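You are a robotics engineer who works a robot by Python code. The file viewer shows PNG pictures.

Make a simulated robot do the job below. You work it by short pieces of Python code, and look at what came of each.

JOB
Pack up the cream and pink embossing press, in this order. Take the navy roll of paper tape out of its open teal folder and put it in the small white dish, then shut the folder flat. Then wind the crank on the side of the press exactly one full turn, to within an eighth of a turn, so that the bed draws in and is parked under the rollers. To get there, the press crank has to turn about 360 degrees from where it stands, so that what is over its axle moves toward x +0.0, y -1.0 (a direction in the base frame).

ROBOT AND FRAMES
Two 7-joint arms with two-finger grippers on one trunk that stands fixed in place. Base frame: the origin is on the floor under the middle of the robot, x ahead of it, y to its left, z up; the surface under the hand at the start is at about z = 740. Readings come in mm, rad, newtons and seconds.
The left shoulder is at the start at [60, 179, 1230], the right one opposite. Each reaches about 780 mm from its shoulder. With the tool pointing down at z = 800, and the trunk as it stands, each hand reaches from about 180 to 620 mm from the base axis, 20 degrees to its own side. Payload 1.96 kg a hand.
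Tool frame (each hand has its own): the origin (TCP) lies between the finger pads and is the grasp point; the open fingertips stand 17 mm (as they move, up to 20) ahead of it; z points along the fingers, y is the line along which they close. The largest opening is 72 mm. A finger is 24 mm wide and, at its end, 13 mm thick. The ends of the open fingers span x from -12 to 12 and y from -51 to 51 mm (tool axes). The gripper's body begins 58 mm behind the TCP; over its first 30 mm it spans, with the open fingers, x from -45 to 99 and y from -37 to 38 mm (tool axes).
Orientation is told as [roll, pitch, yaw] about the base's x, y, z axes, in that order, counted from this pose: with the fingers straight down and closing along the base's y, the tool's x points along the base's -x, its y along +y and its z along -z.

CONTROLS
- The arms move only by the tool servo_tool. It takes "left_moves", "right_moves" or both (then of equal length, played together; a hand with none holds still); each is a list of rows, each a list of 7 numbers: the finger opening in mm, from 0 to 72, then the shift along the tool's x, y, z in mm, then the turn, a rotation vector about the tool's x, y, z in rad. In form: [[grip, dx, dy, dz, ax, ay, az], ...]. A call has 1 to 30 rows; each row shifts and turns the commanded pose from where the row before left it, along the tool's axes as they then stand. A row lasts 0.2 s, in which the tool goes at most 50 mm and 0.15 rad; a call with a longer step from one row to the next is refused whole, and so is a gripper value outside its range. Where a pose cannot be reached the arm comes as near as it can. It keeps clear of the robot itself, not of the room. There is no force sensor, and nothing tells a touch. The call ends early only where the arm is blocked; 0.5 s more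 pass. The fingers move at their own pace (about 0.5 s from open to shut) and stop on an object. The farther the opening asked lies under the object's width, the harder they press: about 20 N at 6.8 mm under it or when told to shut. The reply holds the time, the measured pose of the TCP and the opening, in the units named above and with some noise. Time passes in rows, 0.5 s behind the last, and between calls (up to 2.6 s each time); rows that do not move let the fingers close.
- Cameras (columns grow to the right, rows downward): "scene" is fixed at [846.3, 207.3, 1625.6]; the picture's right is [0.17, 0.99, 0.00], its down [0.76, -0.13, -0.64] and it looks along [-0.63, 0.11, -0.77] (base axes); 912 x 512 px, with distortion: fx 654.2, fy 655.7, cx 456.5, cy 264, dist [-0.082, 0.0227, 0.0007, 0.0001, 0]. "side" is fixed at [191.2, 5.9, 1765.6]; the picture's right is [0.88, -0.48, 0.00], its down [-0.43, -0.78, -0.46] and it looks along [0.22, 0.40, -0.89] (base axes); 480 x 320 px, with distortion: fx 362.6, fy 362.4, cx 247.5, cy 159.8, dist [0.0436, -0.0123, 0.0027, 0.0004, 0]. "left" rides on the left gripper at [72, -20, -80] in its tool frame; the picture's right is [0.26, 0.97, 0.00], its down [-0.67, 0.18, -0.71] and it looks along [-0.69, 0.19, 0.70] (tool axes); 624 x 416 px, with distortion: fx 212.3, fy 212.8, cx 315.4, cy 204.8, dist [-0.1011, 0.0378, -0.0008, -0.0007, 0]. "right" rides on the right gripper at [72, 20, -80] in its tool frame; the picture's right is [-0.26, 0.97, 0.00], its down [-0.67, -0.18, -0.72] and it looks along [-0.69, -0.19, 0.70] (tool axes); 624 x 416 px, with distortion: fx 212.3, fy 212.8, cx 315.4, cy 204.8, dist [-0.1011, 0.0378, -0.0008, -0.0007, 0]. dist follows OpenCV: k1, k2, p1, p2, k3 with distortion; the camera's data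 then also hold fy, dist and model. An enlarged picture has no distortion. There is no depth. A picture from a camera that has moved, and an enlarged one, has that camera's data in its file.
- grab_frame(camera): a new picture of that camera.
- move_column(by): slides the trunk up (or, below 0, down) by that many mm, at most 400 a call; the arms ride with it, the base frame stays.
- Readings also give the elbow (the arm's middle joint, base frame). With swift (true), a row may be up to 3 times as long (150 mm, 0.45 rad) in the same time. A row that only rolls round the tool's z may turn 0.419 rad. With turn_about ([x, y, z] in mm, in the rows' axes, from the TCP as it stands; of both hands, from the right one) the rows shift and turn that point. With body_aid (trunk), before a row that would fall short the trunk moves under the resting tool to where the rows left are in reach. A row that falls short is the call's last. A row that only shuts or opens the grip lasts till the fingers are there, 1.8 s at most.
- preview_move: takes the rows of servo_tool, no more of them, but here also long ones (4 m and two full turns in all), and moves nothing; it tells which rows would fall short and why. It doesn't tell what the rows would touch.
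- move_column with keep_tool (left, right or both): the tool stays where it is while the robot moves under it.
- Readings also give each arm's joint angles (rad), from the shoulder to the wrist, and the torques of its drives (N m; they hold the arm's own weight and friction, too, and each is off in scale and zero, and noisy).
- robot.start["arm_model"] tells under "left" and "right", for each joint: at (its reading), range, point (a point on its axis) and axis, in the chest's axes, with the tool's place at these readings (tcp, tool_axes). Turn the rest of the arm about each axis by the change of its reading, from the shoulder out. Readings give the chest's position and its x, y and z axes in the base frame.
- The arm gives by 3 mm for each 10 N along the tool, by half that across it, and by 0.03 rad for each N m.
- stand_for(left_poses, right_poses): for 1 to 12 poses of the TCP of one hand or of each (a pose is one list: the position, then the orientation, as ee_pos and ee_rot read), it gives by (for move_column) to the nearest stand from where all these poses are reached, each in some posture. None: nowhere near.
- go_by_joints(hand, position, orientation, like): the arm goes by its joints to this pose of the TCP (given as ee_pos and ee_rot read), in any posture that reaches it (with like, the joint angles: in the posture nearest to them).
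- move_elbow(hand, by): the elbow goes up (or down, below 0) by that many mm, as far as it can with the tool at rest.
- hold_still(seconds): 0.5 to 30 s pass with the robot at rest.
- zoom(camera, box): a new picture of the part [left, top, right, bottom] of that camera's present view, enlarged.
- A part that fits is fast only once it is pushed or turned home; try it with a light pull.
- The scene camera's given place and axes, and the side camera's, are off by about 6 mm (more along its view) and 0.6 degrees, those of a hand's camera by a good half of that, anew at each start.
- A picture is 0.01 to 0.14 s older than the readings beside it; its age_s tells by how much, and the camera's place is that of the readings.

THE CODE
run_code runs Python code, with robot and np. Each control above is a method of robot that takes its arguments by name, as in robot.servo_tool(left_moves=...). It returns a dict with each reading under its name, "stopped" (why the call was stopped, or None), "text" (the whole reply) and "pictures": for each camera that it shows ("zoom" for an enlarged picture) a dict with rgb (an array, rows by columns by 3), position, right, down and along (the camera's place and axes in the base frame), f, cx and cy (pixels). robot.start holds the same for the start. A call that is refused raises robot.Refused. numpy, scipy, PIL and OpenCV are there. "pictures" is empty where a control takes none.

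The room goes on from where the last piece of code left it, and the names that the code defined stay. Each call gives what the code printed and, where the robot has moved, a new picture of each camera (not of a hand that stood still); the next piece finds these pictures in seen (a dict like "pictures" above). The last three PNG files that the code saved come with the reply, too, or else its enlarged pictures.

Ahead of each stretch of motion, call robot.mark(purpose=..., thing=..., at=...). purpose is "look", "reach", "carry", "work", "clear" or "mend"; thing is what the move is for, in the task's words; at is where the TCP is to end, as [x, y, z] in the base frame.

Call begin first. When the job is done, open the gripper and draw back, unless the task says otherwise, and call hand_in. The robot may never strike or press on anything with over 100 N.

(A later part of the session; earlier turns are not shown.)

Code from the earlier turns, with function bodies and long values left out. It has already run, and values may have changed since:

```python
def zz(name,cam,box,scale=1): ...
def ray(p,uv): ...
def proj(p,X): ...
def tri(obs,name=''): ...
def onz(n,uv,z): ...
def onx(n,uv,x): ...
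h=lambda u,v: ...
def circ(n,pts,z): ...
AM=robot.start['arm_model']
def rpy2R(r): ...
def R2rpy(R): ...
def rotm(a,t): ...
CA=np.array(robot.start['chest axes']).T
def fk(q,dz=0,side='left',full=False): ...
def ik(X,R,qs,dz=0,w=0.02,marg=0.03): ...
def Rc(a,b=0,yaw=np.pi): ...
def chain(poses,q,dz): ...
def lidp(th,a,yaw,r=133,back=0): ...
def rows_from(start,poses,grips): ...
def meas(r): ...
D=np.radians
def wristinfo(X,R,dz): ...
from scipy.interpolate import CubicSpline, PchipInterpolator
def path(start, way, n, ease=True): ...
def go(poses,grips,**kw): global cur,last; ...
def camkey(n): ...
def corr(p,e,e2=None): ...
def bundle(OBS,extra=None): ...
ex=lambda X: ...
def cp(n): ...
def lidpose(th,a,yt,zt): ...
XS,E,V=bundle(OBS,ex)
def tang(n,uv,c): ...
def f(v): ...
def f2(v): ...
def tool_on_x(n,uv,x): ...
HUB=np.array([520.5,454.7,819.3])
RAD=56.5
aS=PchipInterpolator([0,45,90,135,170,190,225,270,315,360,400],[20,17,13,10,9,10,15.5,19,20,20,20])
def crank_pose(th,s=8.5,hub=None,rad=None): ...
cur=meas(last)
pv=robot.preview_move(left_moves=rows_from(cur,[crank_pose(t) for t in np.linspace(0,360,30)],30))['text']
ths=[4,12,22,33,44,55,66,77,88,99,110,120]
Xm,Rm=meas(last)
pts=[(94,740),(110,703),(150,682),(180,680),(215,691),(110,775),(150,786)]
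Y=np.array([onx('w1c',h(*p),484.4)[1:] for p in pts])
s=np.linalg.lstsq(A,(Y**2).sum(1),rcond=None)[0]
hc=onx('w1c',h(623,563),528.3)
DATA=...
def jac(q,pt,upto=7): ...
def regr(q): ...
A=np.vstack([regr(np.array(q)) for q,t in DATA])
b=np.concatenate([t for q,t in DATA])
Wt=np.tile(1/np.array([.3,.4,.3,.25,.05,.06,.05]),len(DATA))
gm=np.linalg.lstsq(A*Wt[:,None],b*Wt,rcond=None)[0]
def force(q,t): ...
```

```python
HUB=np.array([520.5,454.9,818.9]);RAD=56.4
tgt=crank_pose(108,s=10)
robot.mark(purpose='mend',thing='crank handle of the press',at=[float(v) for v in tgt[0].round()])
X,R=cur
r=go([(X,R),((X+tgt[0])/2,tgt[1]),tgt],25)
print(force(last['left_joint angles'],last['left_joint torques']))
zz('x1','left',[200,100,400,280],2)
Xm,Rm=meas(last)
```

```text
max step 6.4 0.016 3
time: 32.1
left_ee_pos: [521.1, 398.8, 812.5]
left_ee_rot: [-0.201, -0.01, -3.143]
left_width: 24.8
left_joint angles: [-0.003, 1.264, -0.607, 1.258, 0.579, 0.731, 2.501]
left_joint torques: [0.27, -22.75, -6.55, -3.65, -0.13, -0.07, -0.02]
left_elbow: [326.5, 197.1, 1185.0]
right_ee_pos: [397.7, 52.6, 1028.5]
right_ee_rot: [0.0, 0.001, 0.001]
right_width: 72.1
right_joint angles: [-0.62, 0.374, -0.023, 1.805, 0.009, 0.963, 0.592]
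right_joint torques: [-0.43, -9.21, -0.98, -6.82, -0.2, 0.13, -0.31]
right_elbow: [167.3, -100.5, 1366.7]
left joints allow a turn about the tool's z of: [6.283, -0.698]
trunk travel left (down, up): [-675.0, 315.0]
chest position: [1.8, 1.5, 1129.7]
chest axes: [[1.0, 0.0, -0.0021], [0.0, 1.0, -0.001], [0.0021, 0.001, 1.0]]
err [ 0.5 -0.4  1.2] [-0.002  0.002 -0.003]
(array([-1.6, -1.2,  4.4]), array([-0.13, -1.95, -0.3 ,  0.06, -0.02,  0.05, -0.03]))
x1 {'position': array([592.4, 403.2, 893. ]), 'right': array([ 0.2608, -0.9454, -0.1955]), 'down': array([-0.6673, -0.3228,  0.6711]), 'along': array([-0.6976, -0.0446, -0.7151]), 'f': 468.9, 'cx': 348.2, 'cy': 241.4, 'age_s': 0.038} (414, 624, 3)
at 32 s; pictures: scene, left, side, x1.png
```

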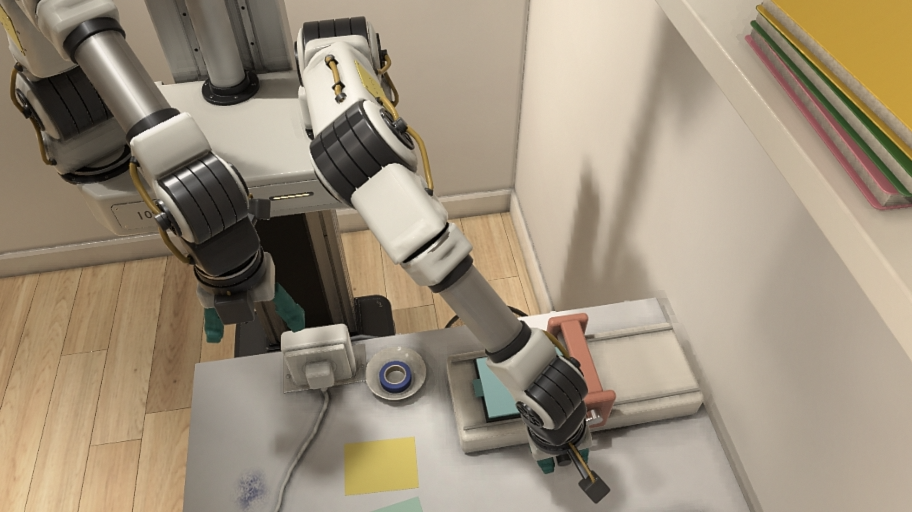

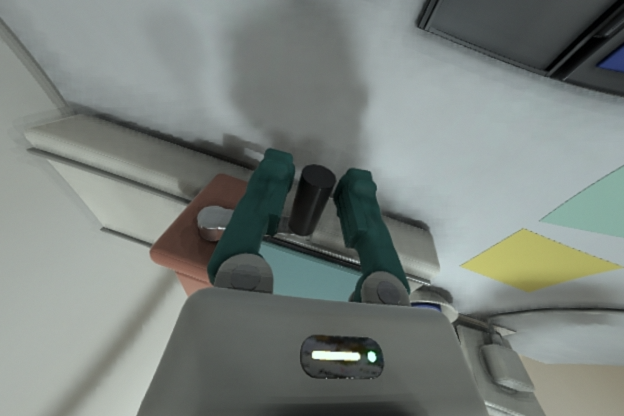

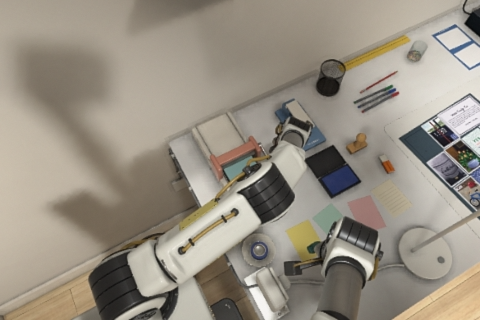

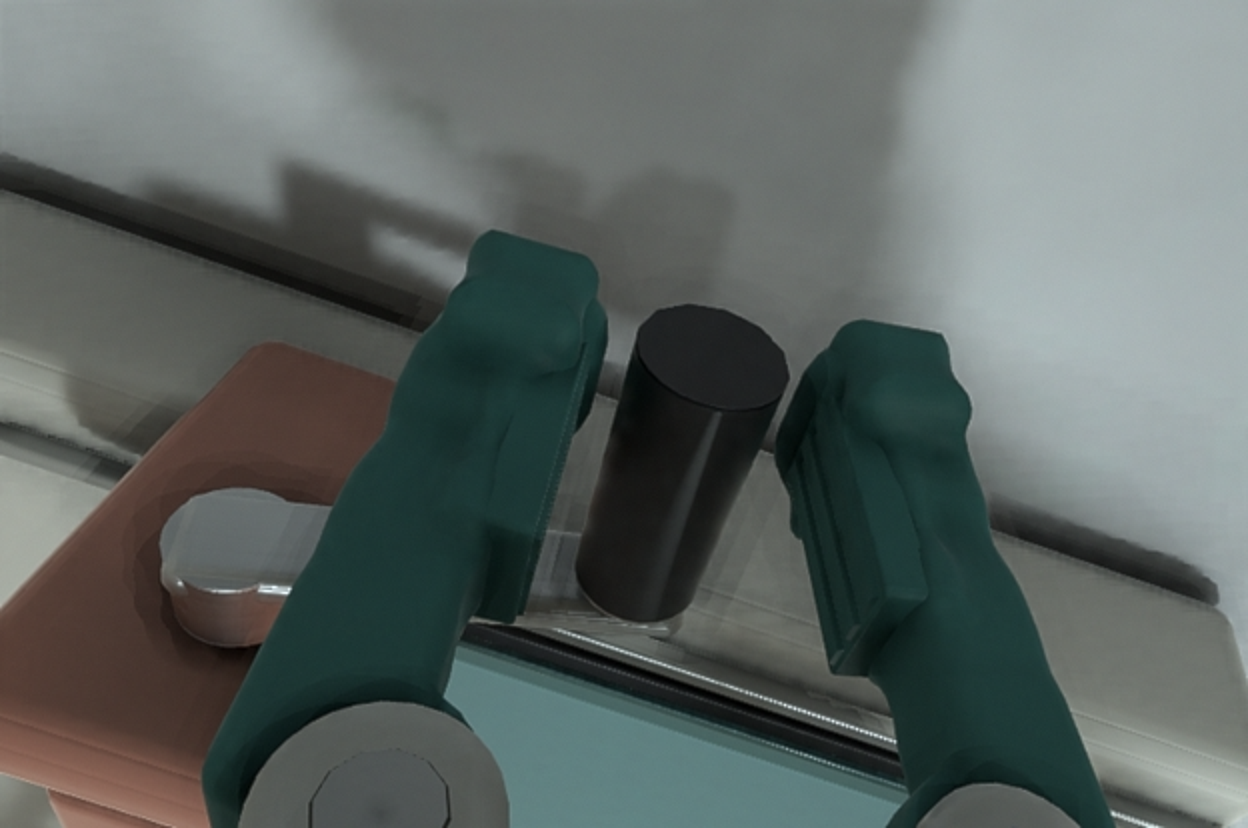

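```python
def handle_state(n,uv):
    Xm,Rm=meas(last);cp(n);hc=onx(n+'c',uv,528.3)
    print('handle',hc.round(1),'tool',(Rm.T@(hc-Xm)).round(1),'angle',round(np.degrees(np.arctan2(-(hc[1]-HUB[1]),hc[2]-HUB[2]))%360,1),'r',np.linalg.norm(hc[1:]-HUB[1:]).round(1))
handle_state('x1',h(713,357))
sS=PchipInterpolator([108,150,170,190,205,220,235,250,270,315,360,380],[10,8,10,10.5,8.5,4,-2,-5,-5,-3,-3,-3])
def cpose(th):
    t=D(th);C=HUB+RAD*np.array([0,-np.sin(t),np.cos(t)])
    b=2.7*np.exp(-((th-185)/40)**2)
    R=Rc(D(float(aS(th))),D(b));return C-float(sS(th))*R[:,2],R
print(robot.preview_move(left_moves=rows_from(cur,[cpose(t) for t in np.linspace(108,360,30)],20))['text'])
for t in range(140,250,10):
    X,R=cpose(t)
    tips=[X+R@np.array([sx*10,sy*27.5,20]) for sx in (-1,1) for sy in (-1,1)]
    hubt=[R.T@(np.array([x,HUB[1],HUB[2]])-X) for x in (478,484.4)]
    cl=min(np.hypot(max(abs(p[1])-16,0),max(p[2]+58,0))-9.3 for p in hubt)
    print(t,'table',round(min(p[2] for p in tips)-741.6,1),'hub',round(cl,1),np.round(wristinfo(X,R,-100),2))
robot.mark(purpose='work',thing='crank of the press',at=[float(v) for v in cpose(360)[0].round()])
r=go([cur]+[cpose(t) for t in (113,122,132,142,152)],11)
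print(force(last['left_joint angles'],last['left_joint torques']))
zz('y1','left',[200,100,400,280],2)
zz('y2','scene',[440,330,720,500],2)
```

```text
handle [528.3 401.9 804.5] tool [ 7.3 -1.5  8.3] angle 105.1 r 54.9
every row is in reach
140 table 17.5 hub 31.2 [532.02   0.81]
150 table 11.9 hub 21.2 [538.86   0.83]
160 table 8.7 hub 12.7 [545.53   0.87]
170 table 7.2 hub 7.1 [551.64   0.9 ]
180 table 6.5 hub 5.1 [556.55   0.93]
190 table 7.2 hub 4.5 [559.68   0.94]
200 table 8.2 hub 3.9 [561.     0.93]
210 table 9.6 hub 3.2 [560.68   0.91]
220 table 11.4 hub 4.9 [560.11   0.88]
230 table 13.9 hub 10.0 [560.19   0.87]
240 table 18.6 hub 17.0 [559.67   0.86]
max step 10.3 0.011 6
time: 34.3
left_ee_pos: [521.1, 426.8, 776.0]
left_ee_rot: [-0.156, -0.023, -3.138]
left_width: 13.7
left_joint angles: [0.122, 1.398, -0.571, 1.075, 0.595, 0.775, 2.47]
left_joint torques: [2.96, -27.81, -11.48, -4.38, -0.85, -0.37, -0.06]
left_elbow: [327.9, 228.4, 1149.2]
right_ee_pos: [398.2, 52.6, 1028.5]
right_ee_rot: [0.0, 0.001, 0.001]
right_width: 72.1
right_joint angles: [-0.62, 0.372, -0.023, 1.806, 0.009, 0.962, 0.593]
right_joint torques: [-0.47, -9.62, -0.68, -6.91, -0.25, 0.11, -0.18]
right_elbow: [166.7, -104.4, 1368.0]
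left joints allow a turn about the tool's z of: [6.109, -0.698]
trunk travel left (down, up): [-675.0, 315.0]
chest position: [3.8, 1.2, 1128.7]
chest axes: [[1.0, -0.0002, -0.0032], [0.0002, 1.0, -0.0009], [0.0032, 0.0009, 1.0]]
err [ 0.4 -0.3 -1. ] [-0.007 -0.001 -0.   ]
(array([-5. ,  4. , 16.4]), array([ 2.56, -6.51, -5.78, -0.57, -0.75, -0.27, -0.07]))
y1 {'position': array([594. , 433.2, 854.9]), 'right': array([ 0.2608, -0.9527, -0.1563]), 'down': array([-0.6582, -0.2939,  0.6931]), 'along': array([-0.7063, -0.0778, -0.7037]), 'f': 468.9, 'cx': 348.2, 'cy': 241.4, 'age_s': 0.03} (414, 624, 3)
y2 {'position': array([ 846.3,  207.3, 1625.6]), 'right': array([0.1691, 0.9856, 0.    ]), 'down': array([ 0.7589, -0.1302, -0.638 ]), 'along': array([-0.6288,  0.1079, -0.77  ]), 'f': 1922.7, 'cx': 84.5, 'cy': -193.8, 'age_s': 0.037} (514, 912, 3)
at 34 s; pictures: scene, left, side, y1.png, y2.png
```

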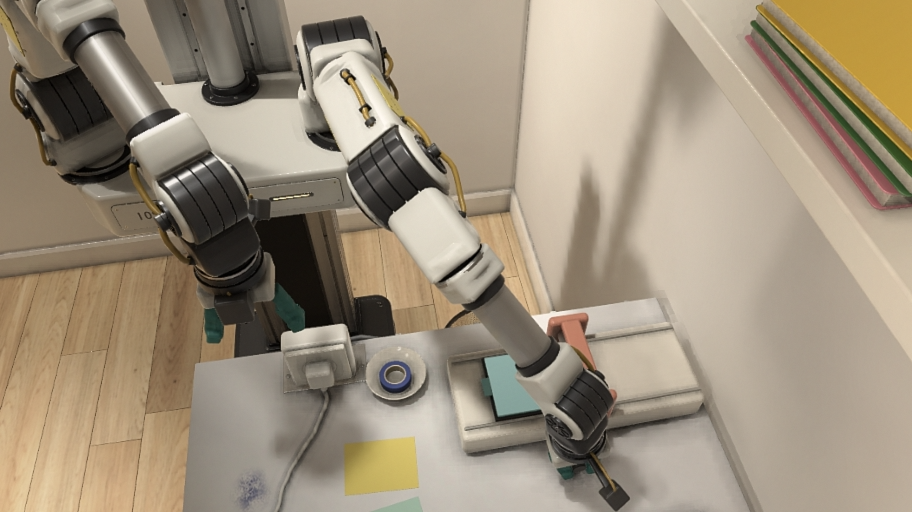

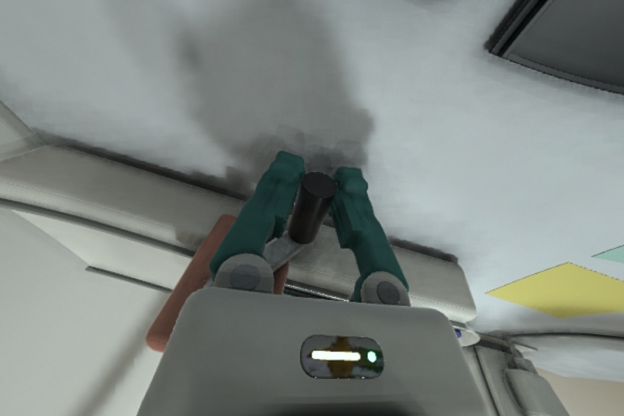

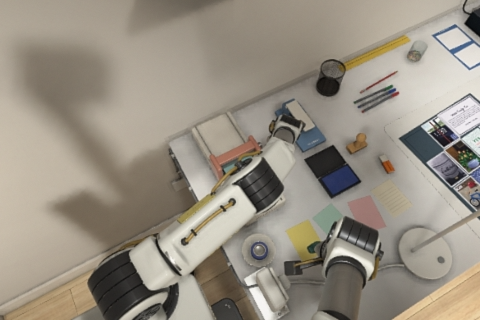

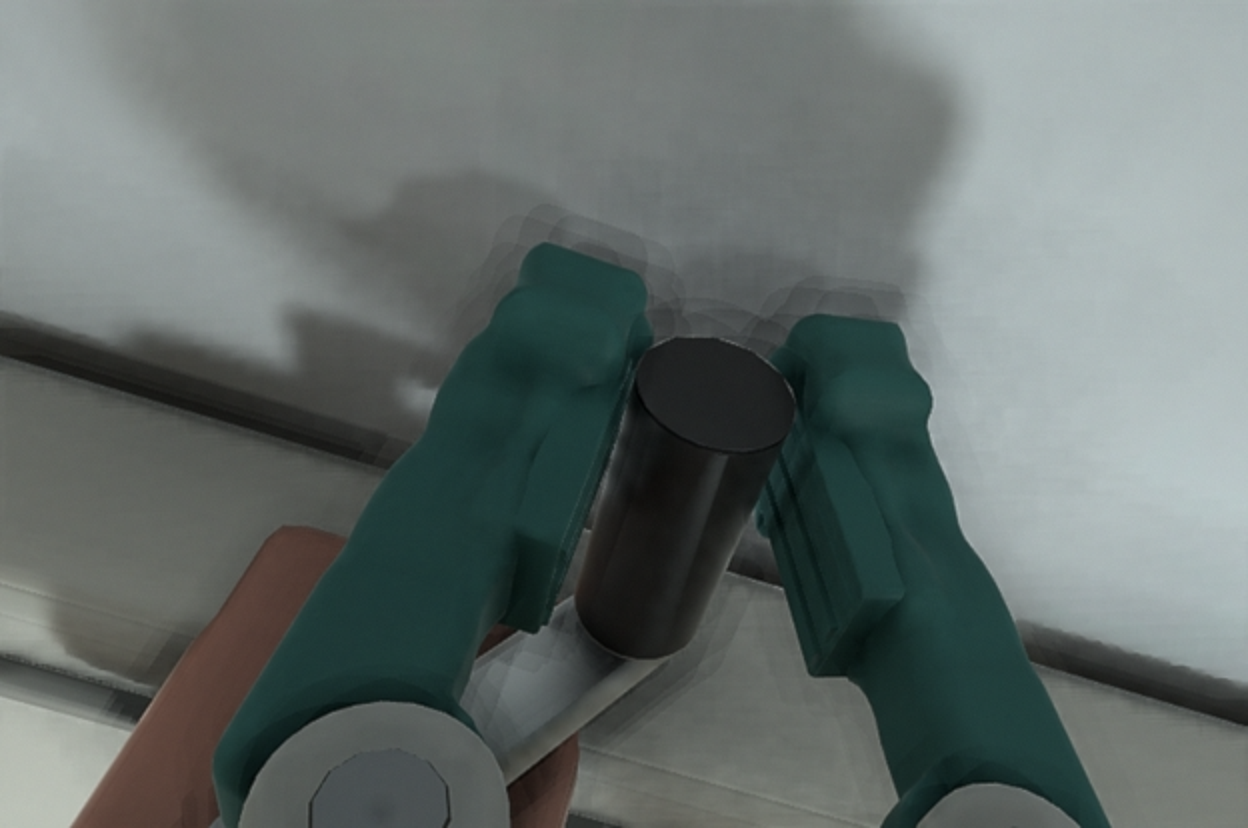

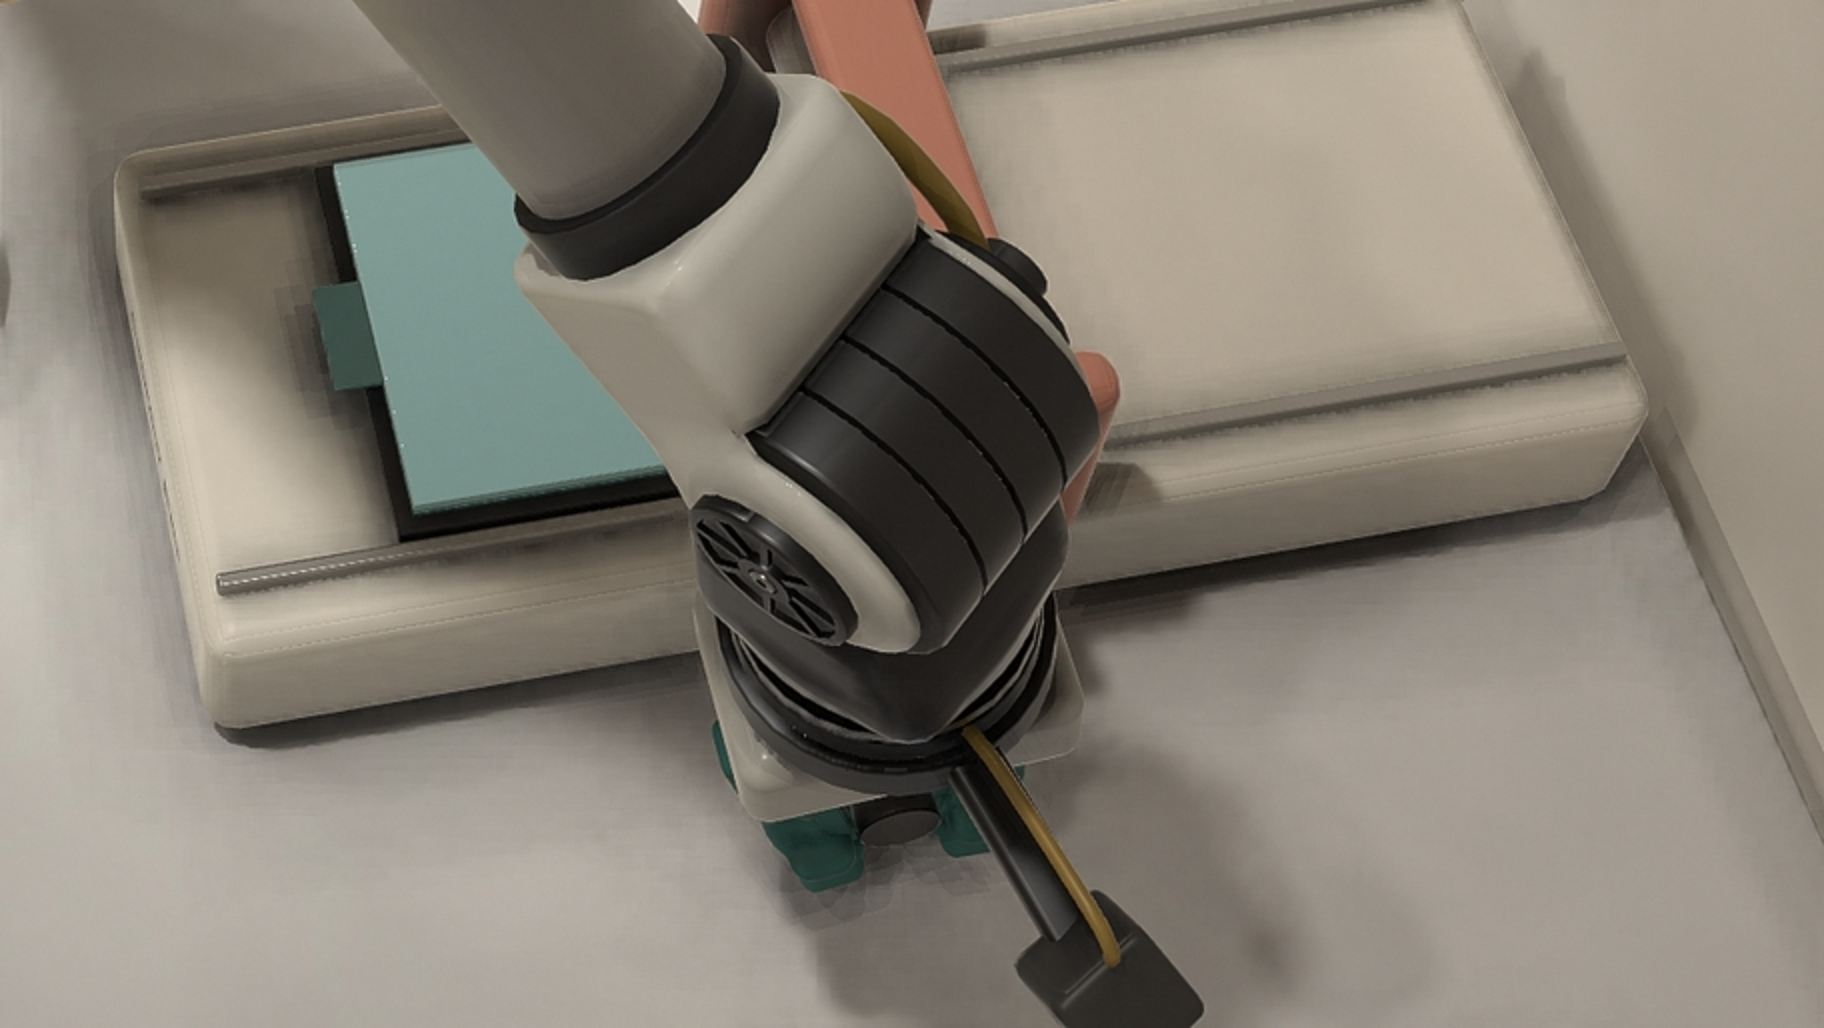

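```python
handle_state('y1',h(715,394));cp('y2')
tri([('y1c',h(715,394)),('y2c',h(899,826))],'handle end')
tri([('y1c',h(897,325)),('y2c',h(812,890))],'lower fingertip outer corner')
print('rail',onz('y2c',h(222,582),794.7),onz('w2c',h(213,702),794.7),onz('s2c',(628,497),794.7))
print('bed',onz('y2c',h(412,513),802))
Xm,Rm=meas(last);print(Xm+Rm@np.array([9,26,20]))
```

```text
handle [528.3 426.6 773.2] tool [7.3 0.7 2.6] angle 148.2 r 53.8
handle end [527.5 426.3 772. ] [[0.1, -0.1, -0.1], [-0.1, 0.1, 0.1]]
lower fingertip outer corner [532.6 406.5 754.9] [[-0.1, 0.1, 0.1], [0.1, -0.1, -0.1]]
rail [453.48197283 283.01439605 794.7       ] [452.98226294 281.55256584 794.7       ] [450.99423021 281.72897183 794.7       ]
bed [447.46761477 328.7875944  802.        ]
[529.63140003 404.25359239 752.0026102 ]
at 34 s; pictures: none, as the robot has not moved
```

```python
HUB=np.array([520.5,455.4,819.8]);RAD=55.6
sS=PchipInterpolator([108,150,170,190,205,220,235,250,270,315,360,380],[10,7,9,9.7,8.7,4.5,-1.5,-5,-5,-3,-3,-3])
ths=[158,167,177,187,197,207,217,227,237,247,256]
gs=[17,17,17,17,17,17,13,10,7,7,7]
r=go([cpose(t) for t in ths],gs)
print(force(last['left_joint angles'],last['left_joint torques']))
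zz('z1','left',[200,100,400,280],2)
zz('z2','scene',[440,310,720,480],2)
```

```text
max step 9.6 0.034 11
time: 37.2
left_ee_pos: [521.6, 511.8, 802.6]
left_ee_rot: [-0.318, 0.001, -3.139]
left_width: 12.9
left_joint angles: [0.223, 1.452, -0.675, 0.918, 0.534, 0.77, 2.48]
left_joint torques: [0.69, -25.02, -6.86, -3.98, -0.48, -0.29, -0.29]
left_elbow: [320.8, 260.2, 1135.6]
right_ee_pos: [398.2, 53.7, 1028.0]
right_ee_rot: [0.0, 0.001, 0.001]
right_width: 72.1
right_joint angles: [-0.62, 0.374, -0.023, 1.806, 0.009, 0.962, 0.593]
right_joint torques: [-0.49, -9.72, -0.36, -6.22, -0.2, 0.08, -0.25]
right_elbow: [168.5, -103.8, 1368.2]
left joints allow a turn about the tool's z of: [6.109, -0.524]
trunk travel left (down, up): [-675.0, 315.0]
chest position: [1.2, 1.0, 1129.0]
chest axes: [[1.0, 0.0001, -0.0023], [-0.0001, 1.0, -0.0014], [0.0023, 0.0014, 1.0]]
err [1.1 0.9 1. ] [-0.001 -0.003  0.002]
(array([-2.1, -1.1,  6.3]), array([ 0.29, -3.27, -0.63, -0.11, -0.33, -0.11, -0.31]))
z1 {'position': array([592.9, 504.2, 884.4]), 'right': array([ 0.265 , -0.9158, -0.302 ]), 'down': array([-0.6734, -0.3999,  0.6217]), 'along': array([-0.6902,  0.0386, -0.7227]), 'f': 468.9, 'cx': 348.2, 'cy': 241.4, 'age_s': 0.042} (414, 624, 3)
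z2 {'position': array([ 846.3,  207.3, 1625.6]), 'right': array([0.1691, 0.9856, 0.    ]), 'down': array([ 0.7589, -0.1302, -0.638 ]), 'along': array([-0.6288,  0.1079, -0.77  ]), 'f': 1931.4, 'cx': 83.2, 'cy': -135.5, 'age_s': 0.048} (514, 912, 3)
at 37 s; pictures: scene, left, side, z1.png, z2.png
```

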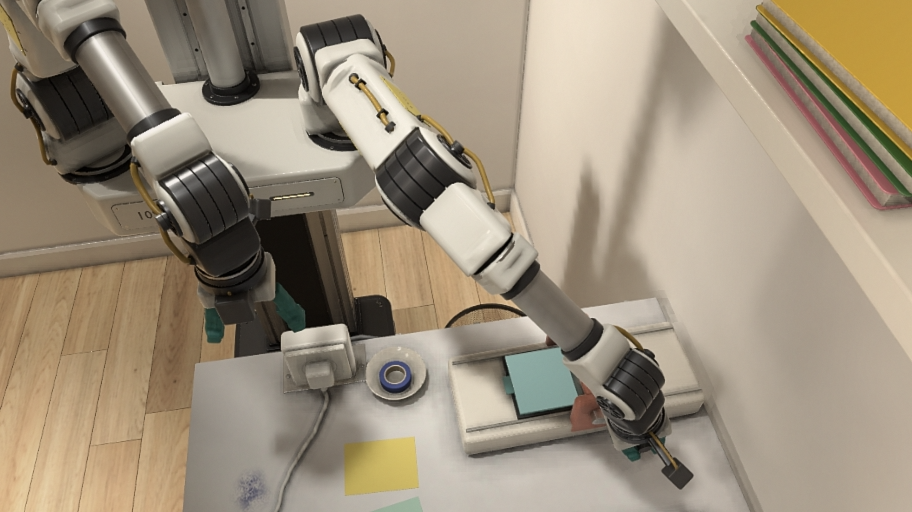

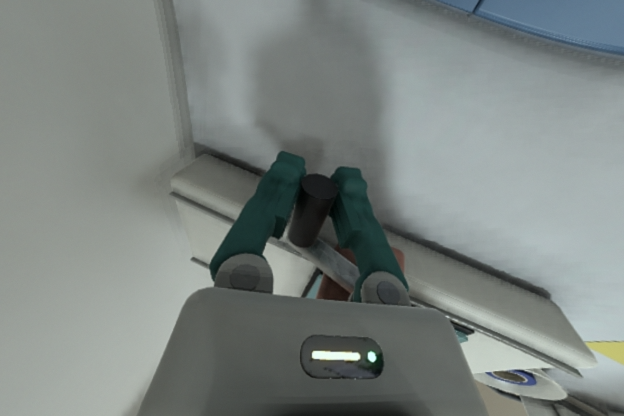

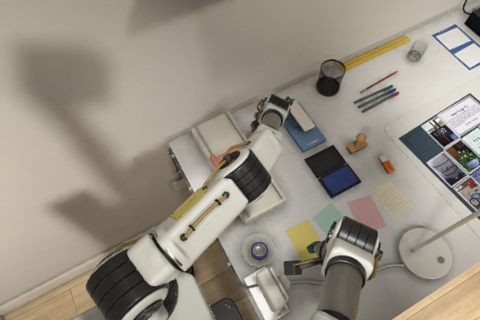

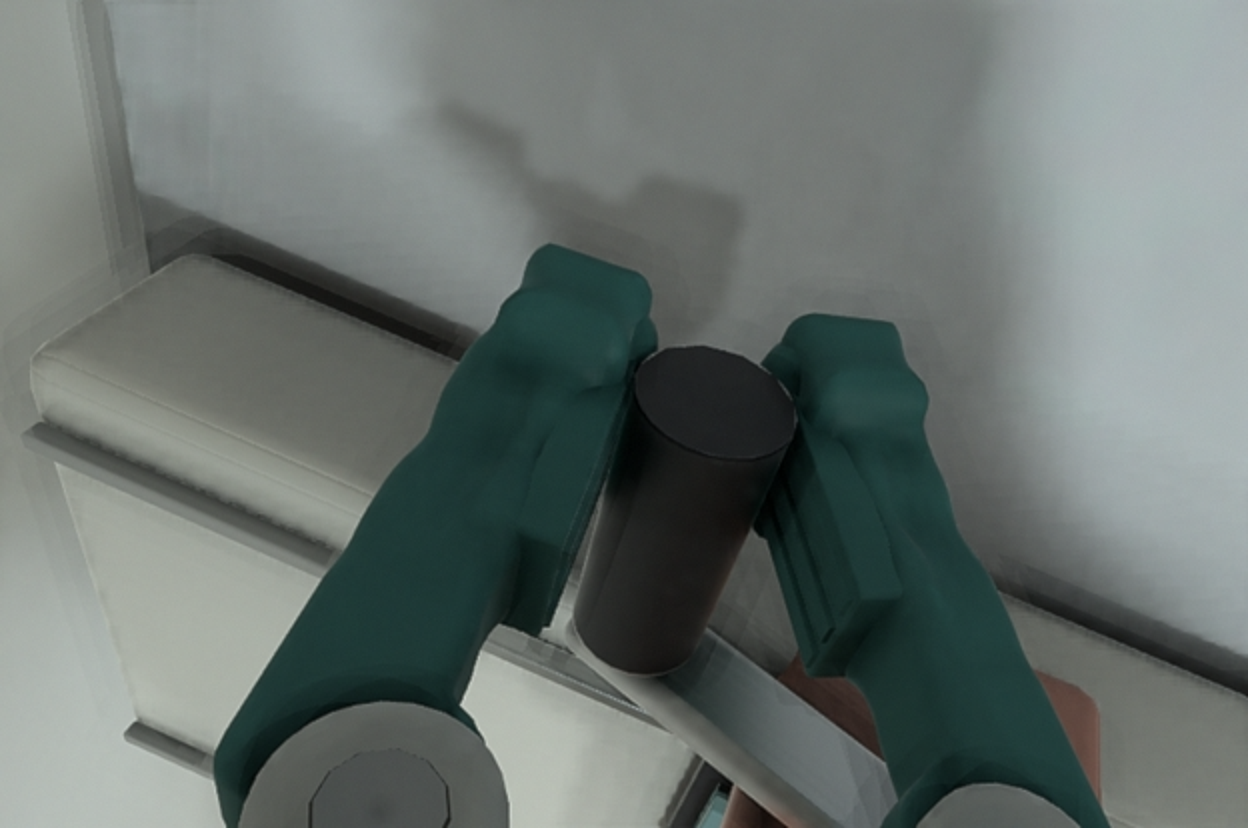

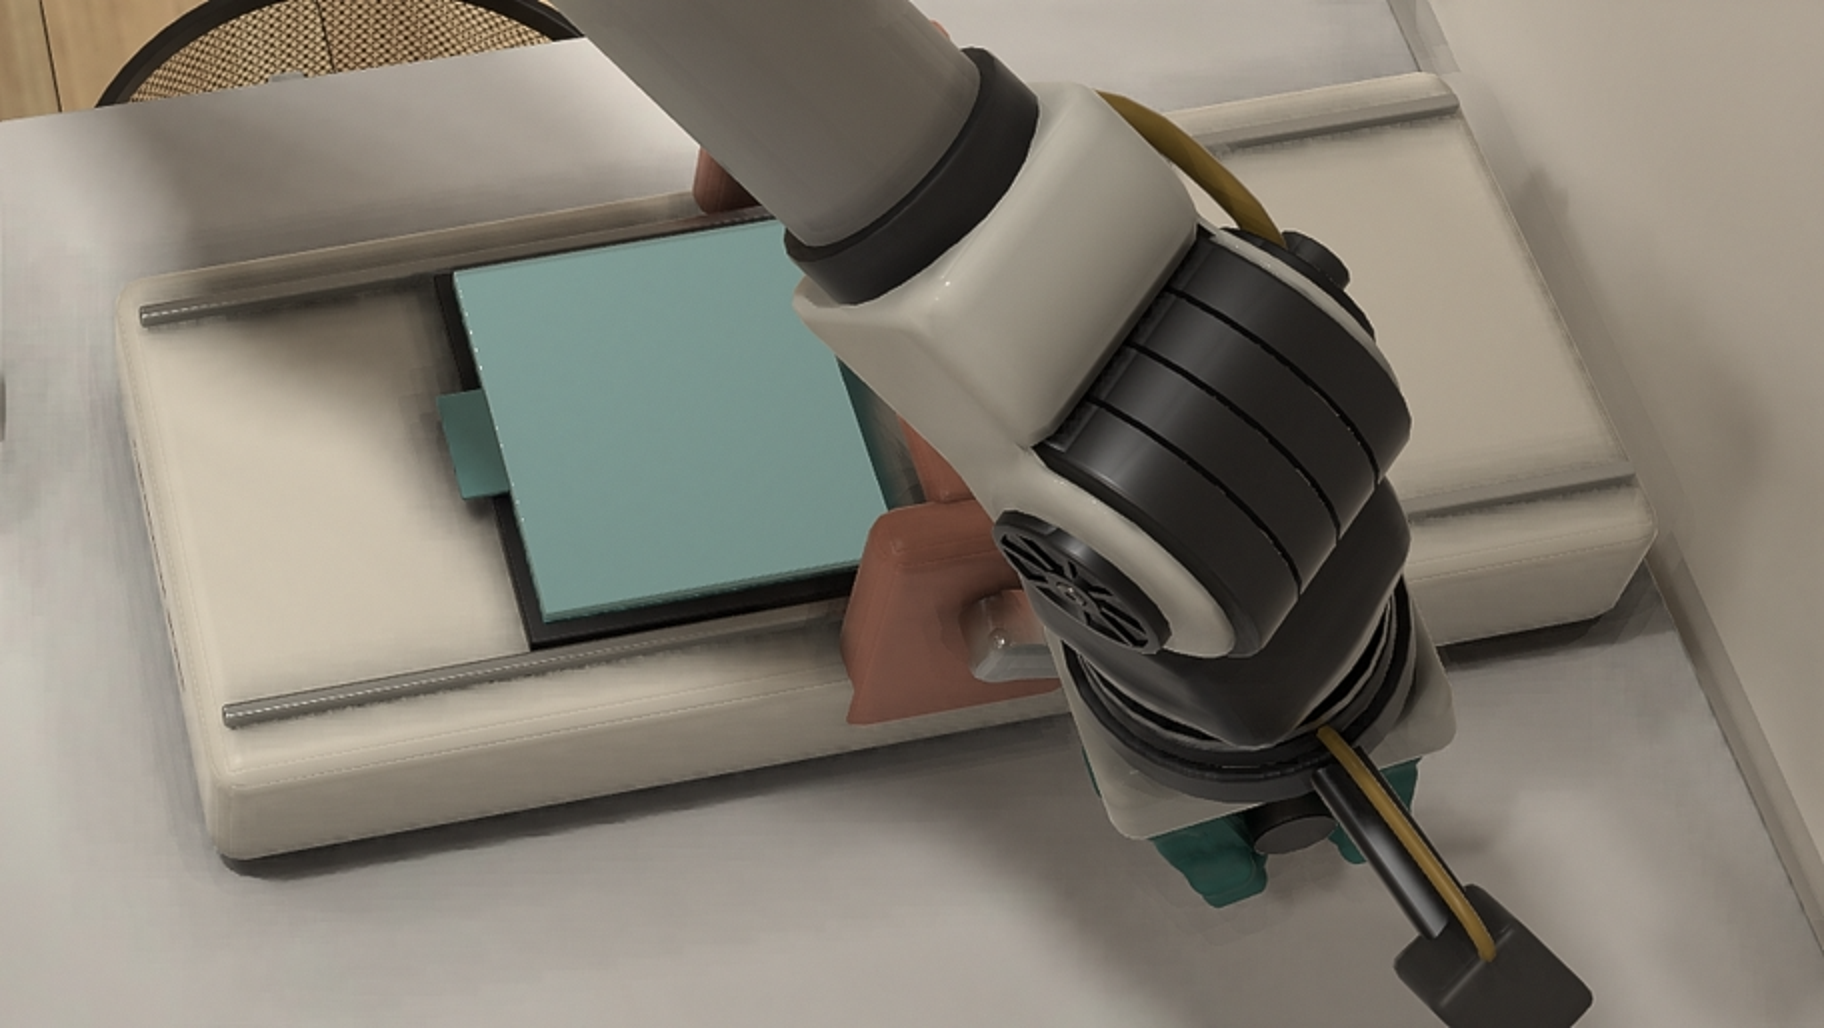

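```python
cp('z2')
print('cheek corner',onz('z2c',h(848,722),761.6),onz('s3c',(166,425),761.6))
print('rail front',onz('z2c',h(227,714),794.7),onz('w2c',h(213,702),794.7))
print('rail back',onz('z2c',h(1634,474),794.7),onz('w2c',h(1626,478),794.7))
handle_state('z1',h(716,402))
tri([('z1c',h(716,402)),('z2c',h(1294,830))],'handle end')
print('bed',onz('z2c',h(544,619),802))
```

```text
cheek corner [468.10579173 432.75312112 761.6       ] [467.00682563 429.59796035 761.6       ]
rail front [456.44444929 284.19775963 794.7       ] [452.98226294 281.55256584 794.7       ]
rail back [452.94249687 627.23143433 794.7       ] [453.63106645 624.90969766 794.7       ]
handle [528.3 510.6 801.5] tool [6.7 1.5 0.6] angle 251.7 r 58.1
handle end [528.8 511.2 803.4] [[-0.6, 0.8, 0.5], [0.6, -0.8, -0.5]]
bed [449.09362006 359.98807432 802.        ]
at 37 s; pictures: none, as the robot has not moved
```

```python
HUB=np.array([520.8,457.2,819.6]);RAD=55.8
sS=PchipInterpolator([250,270,315,360,380],[-4,-2.5,-1,-1,-1])
ths=[262,272,283,294,305,316,327,338,348,356,360]
r=go([cpose(t) for t in ths],7)
print(force(last['left_joint angles'],last['left_joint torques']))
zz('a1','left',[200,100,400,280],2)
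zz('a2','scene',[440,310,720,480],2)
```

```text
max step 11.2 0.007 11
time: 39.8
left_ee_pos: [520.2, 459.2, 874.9]
left_ee_rot: [-0.351, 0.005, -3.135]
left_width: 11.5
left_joint angles: [-0.007, 1.187, -0.733, 1.276, 0.501, 0.74, 2.505]
left_joint torques: [-0.8, -27.74, -9.14, -6.36, -0.23, -0.31, -0.11]
left_elbow: [322.3, 197.7, 1206.8]
right_ee_pos: [398.2, 54.2, 1028.1]
right_ee_rot: [0.0, 0.001, 0.001]
right_width: 72.1
right_joint angles: [-0.62, 0.372, -0.023, 1.808, 0.009, 0.962, 0.592]
right_joint torques: [-0.33, -9.52, -0.44, -6.6, -0.17, 0.02, -0.3]
right_elbow: [166.0, -107.2, 1369.2]
left joints allow a turn about the tool's z of: [6.283, -0.698]
trunk travel left (down, up): [-675.0, 315.0]
chest position: [3.0, 2.0, 1128.9]
chest axes: [[1.0, 0.0003, -0.0027], [-0.0003, 1.0, -0.0022], [0.0027, 0.0022, 1.0]]
err [-0.6  1.7  0.4] [ 0.002 -0.005  0.007]
(array([-1.3, -4.2, 15. ]), array([-1.2 , -7.22, -1.92, -2.53, -0.07, -0.12, -0.13]))
a1 {'position': array([592.1, 451.2, 955.9]), 'right': array([ 0.27  , -0.9039, -0.3317]), 'down': array([-0.6724, -0.4236,  0.607 ]), 'along': array([-0.6892,  0.0591, -0.7222]), 'f': 468.9, 'cx': 348.2, 'cy': 241.4, 'age_s': 0.035} (414, 624, 3)
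a2 {'position': array([ 846.3,  207.3, 1625.6]), 'right': array([0.1691, 0.9856, 0.    ]), 'down': array([ 0.7589, -0.1302, -0.638 ]), 'along': array([-0.6288,  0.1079, -0.77  ]), 'f': 1931.4, 'cx': 83.2, 'cy': -135.5, 'age_s': 0.042} (514, 912, 3)
at 40 s; pictures: scene, left, side, a1.png, a2.png
```

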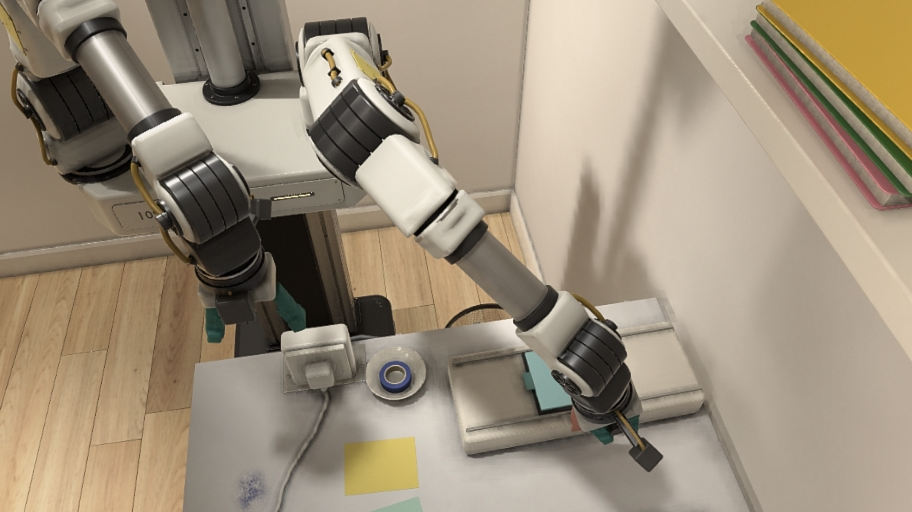

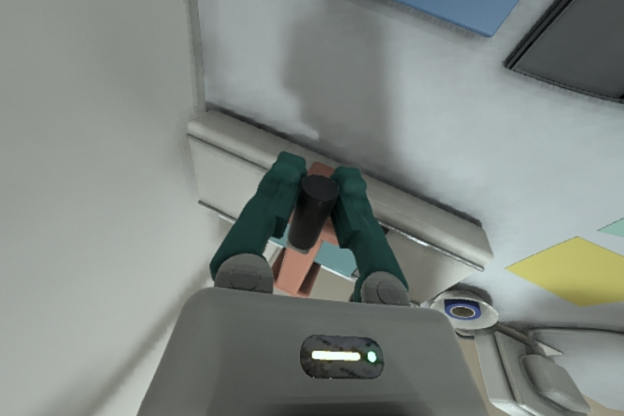

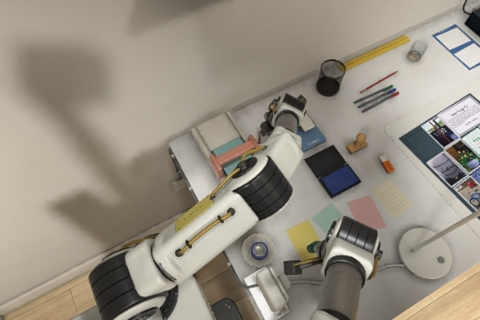

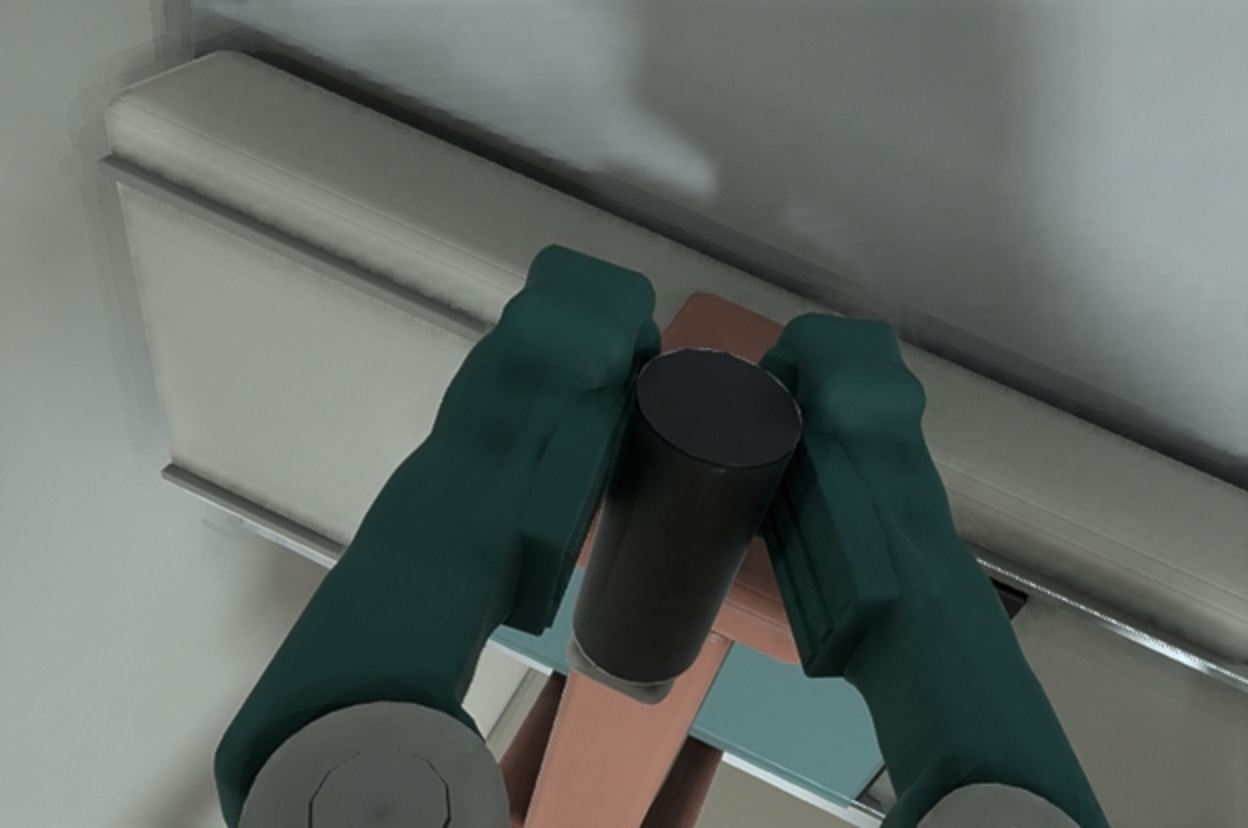

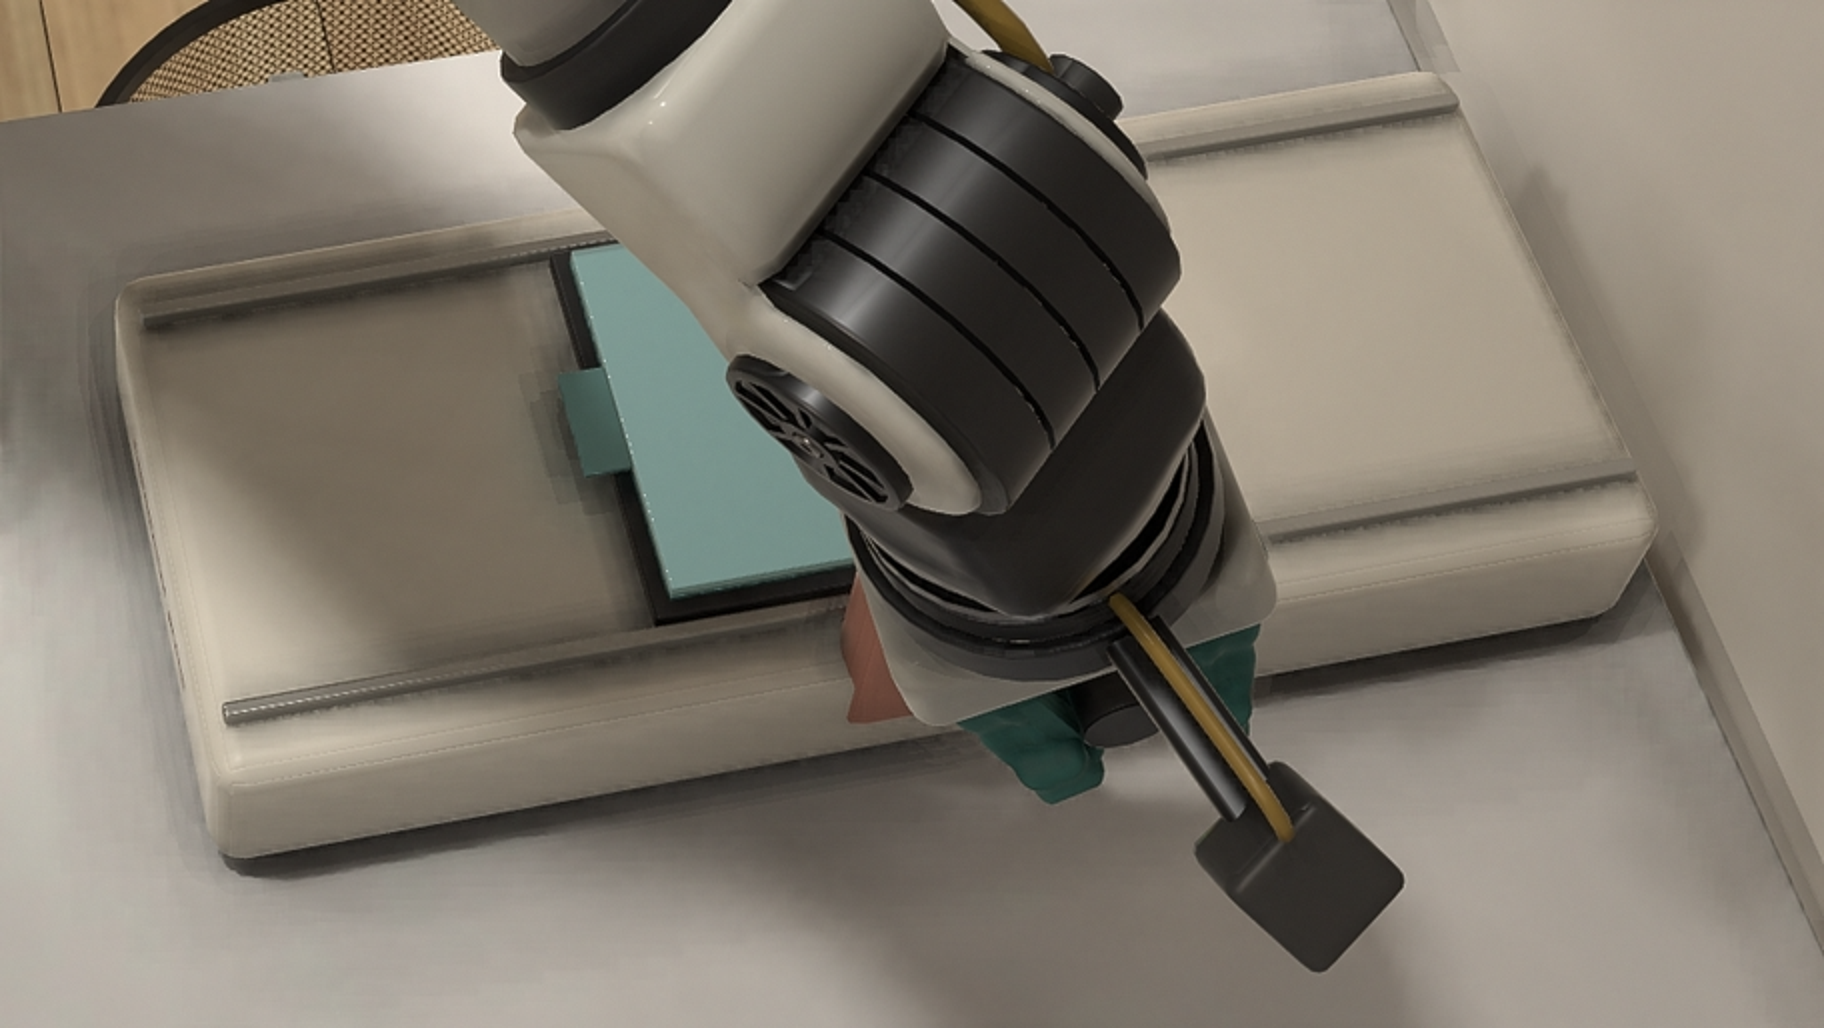

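```python
handle_state('a1',h(719,408))
X,R=cur
end=np.array([470,395,990.])
robot.mark(purpose='clear',thing='crank of the press',at=[float(v) for v in end])
ps=[(X,R)]+path(cur,[(X-40*R[:,2],R,0.35),(end,R,1)],6)
gs=[40,40,45,55,65,72,72]
print(robot.preview_move(left_moves=rows_from(cur,ps,gs))['text'])
r=go(ps,gs)
zz('b1','scene',[345,300,720,480],2)
zz('b2','side',[180,100,310,280],2)
zz('b3','left',[170,0,480,260],2)
```

```text
handle [528.3 459.3 874.8] tool [8.1 0.1 0.1] angle 357.9 r 55.2
every row is in reach
max step 30.9 0.0 7
time: 42.3
left_ee_pos: [470.2, 396.0, 992.1]
left_ee_rot: [-0.352, -0.004, 3.14]
left_width: 71.9
left_joint angles: [-0.335, 0.771, -0.92, 1.703, 0.37, 0.794, 2.515]
left_joint torques: [0.46, -15.65, -6.43, -4.7, -0.25, -0.1, 0.02]
left_elbow: [259.5, 137.3, 1308.4]
right_ee_pos: [398.6, 53.7, 1027.8]
right_ee_rot: [0.0, 0.001, 0.001]
right_width: 72.1
right_joint angles: [-0.62, 0.377, -0.023, 1.803, 0.009, 0.963, 0.592]
right_joint torques: [-0.69, -10.07, -0.59, -6.15, -0.23, 0.01, -0.27]
right_elbow: [166.6, -102.2, 1367.1]
left joints allow a turn about the tool's z of: [6.283, -0.698]
trunk travel left (down, up): [-675.0, 315.0]
chest position: [2.1, 1.7, 1129.6]
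chest axes: [[1.0, 0.0, -0.0022], [0.0, 1.0, -0.0011], [0.0022, 0.0011, 1.0]]
err [0.2 1.  2.1] [ 0.003  0.004 -0.002]
b1 {'position': array([ 846.3,  207.3, 1625.6]), 'right': array([0.1691, 0.9856, 0.    ]), 'down': array([ 0.7589, -0.1302, -0.638 ]), 'along': array([-0.6288,  0.1079, -0.77  ]), 'f': 1562.5, 'cx': 269.2, 'cy': -48.7, 'age_s': 0.019} (514, 912, 3)
b2 {'position': array([ 191.2,    5.9, 1765.6]), 'right': array([ 0.876 , -0.4824,  0.    ]), 'down': array([-0.4293, -0.7795, -0.4561]), 'along': array([ 0.22  ,  0.3996, -0.8899]), 'f': 647.3, 'cx': 244.5, 'cy': 106.7, 'age_s': 0.045} (320, 480, 3)
b3 {'position': array([ 541.8,  386.5, 1072.7]), 'right': array([ 0.2593, -0.9071, -0.3316]), 'down': array([-0.6738, -0.4159,  0.6107]), 'along': array([-0.6919,  0.065 , -0.7191]), 'f': 317.9, 'cx': 296.3, 'cy': 326.1, 'age_s': 0.045} (414, 624, 3)
at 42 s; pictures: scene, left, side, b1.png, b2.png, b3.png
```

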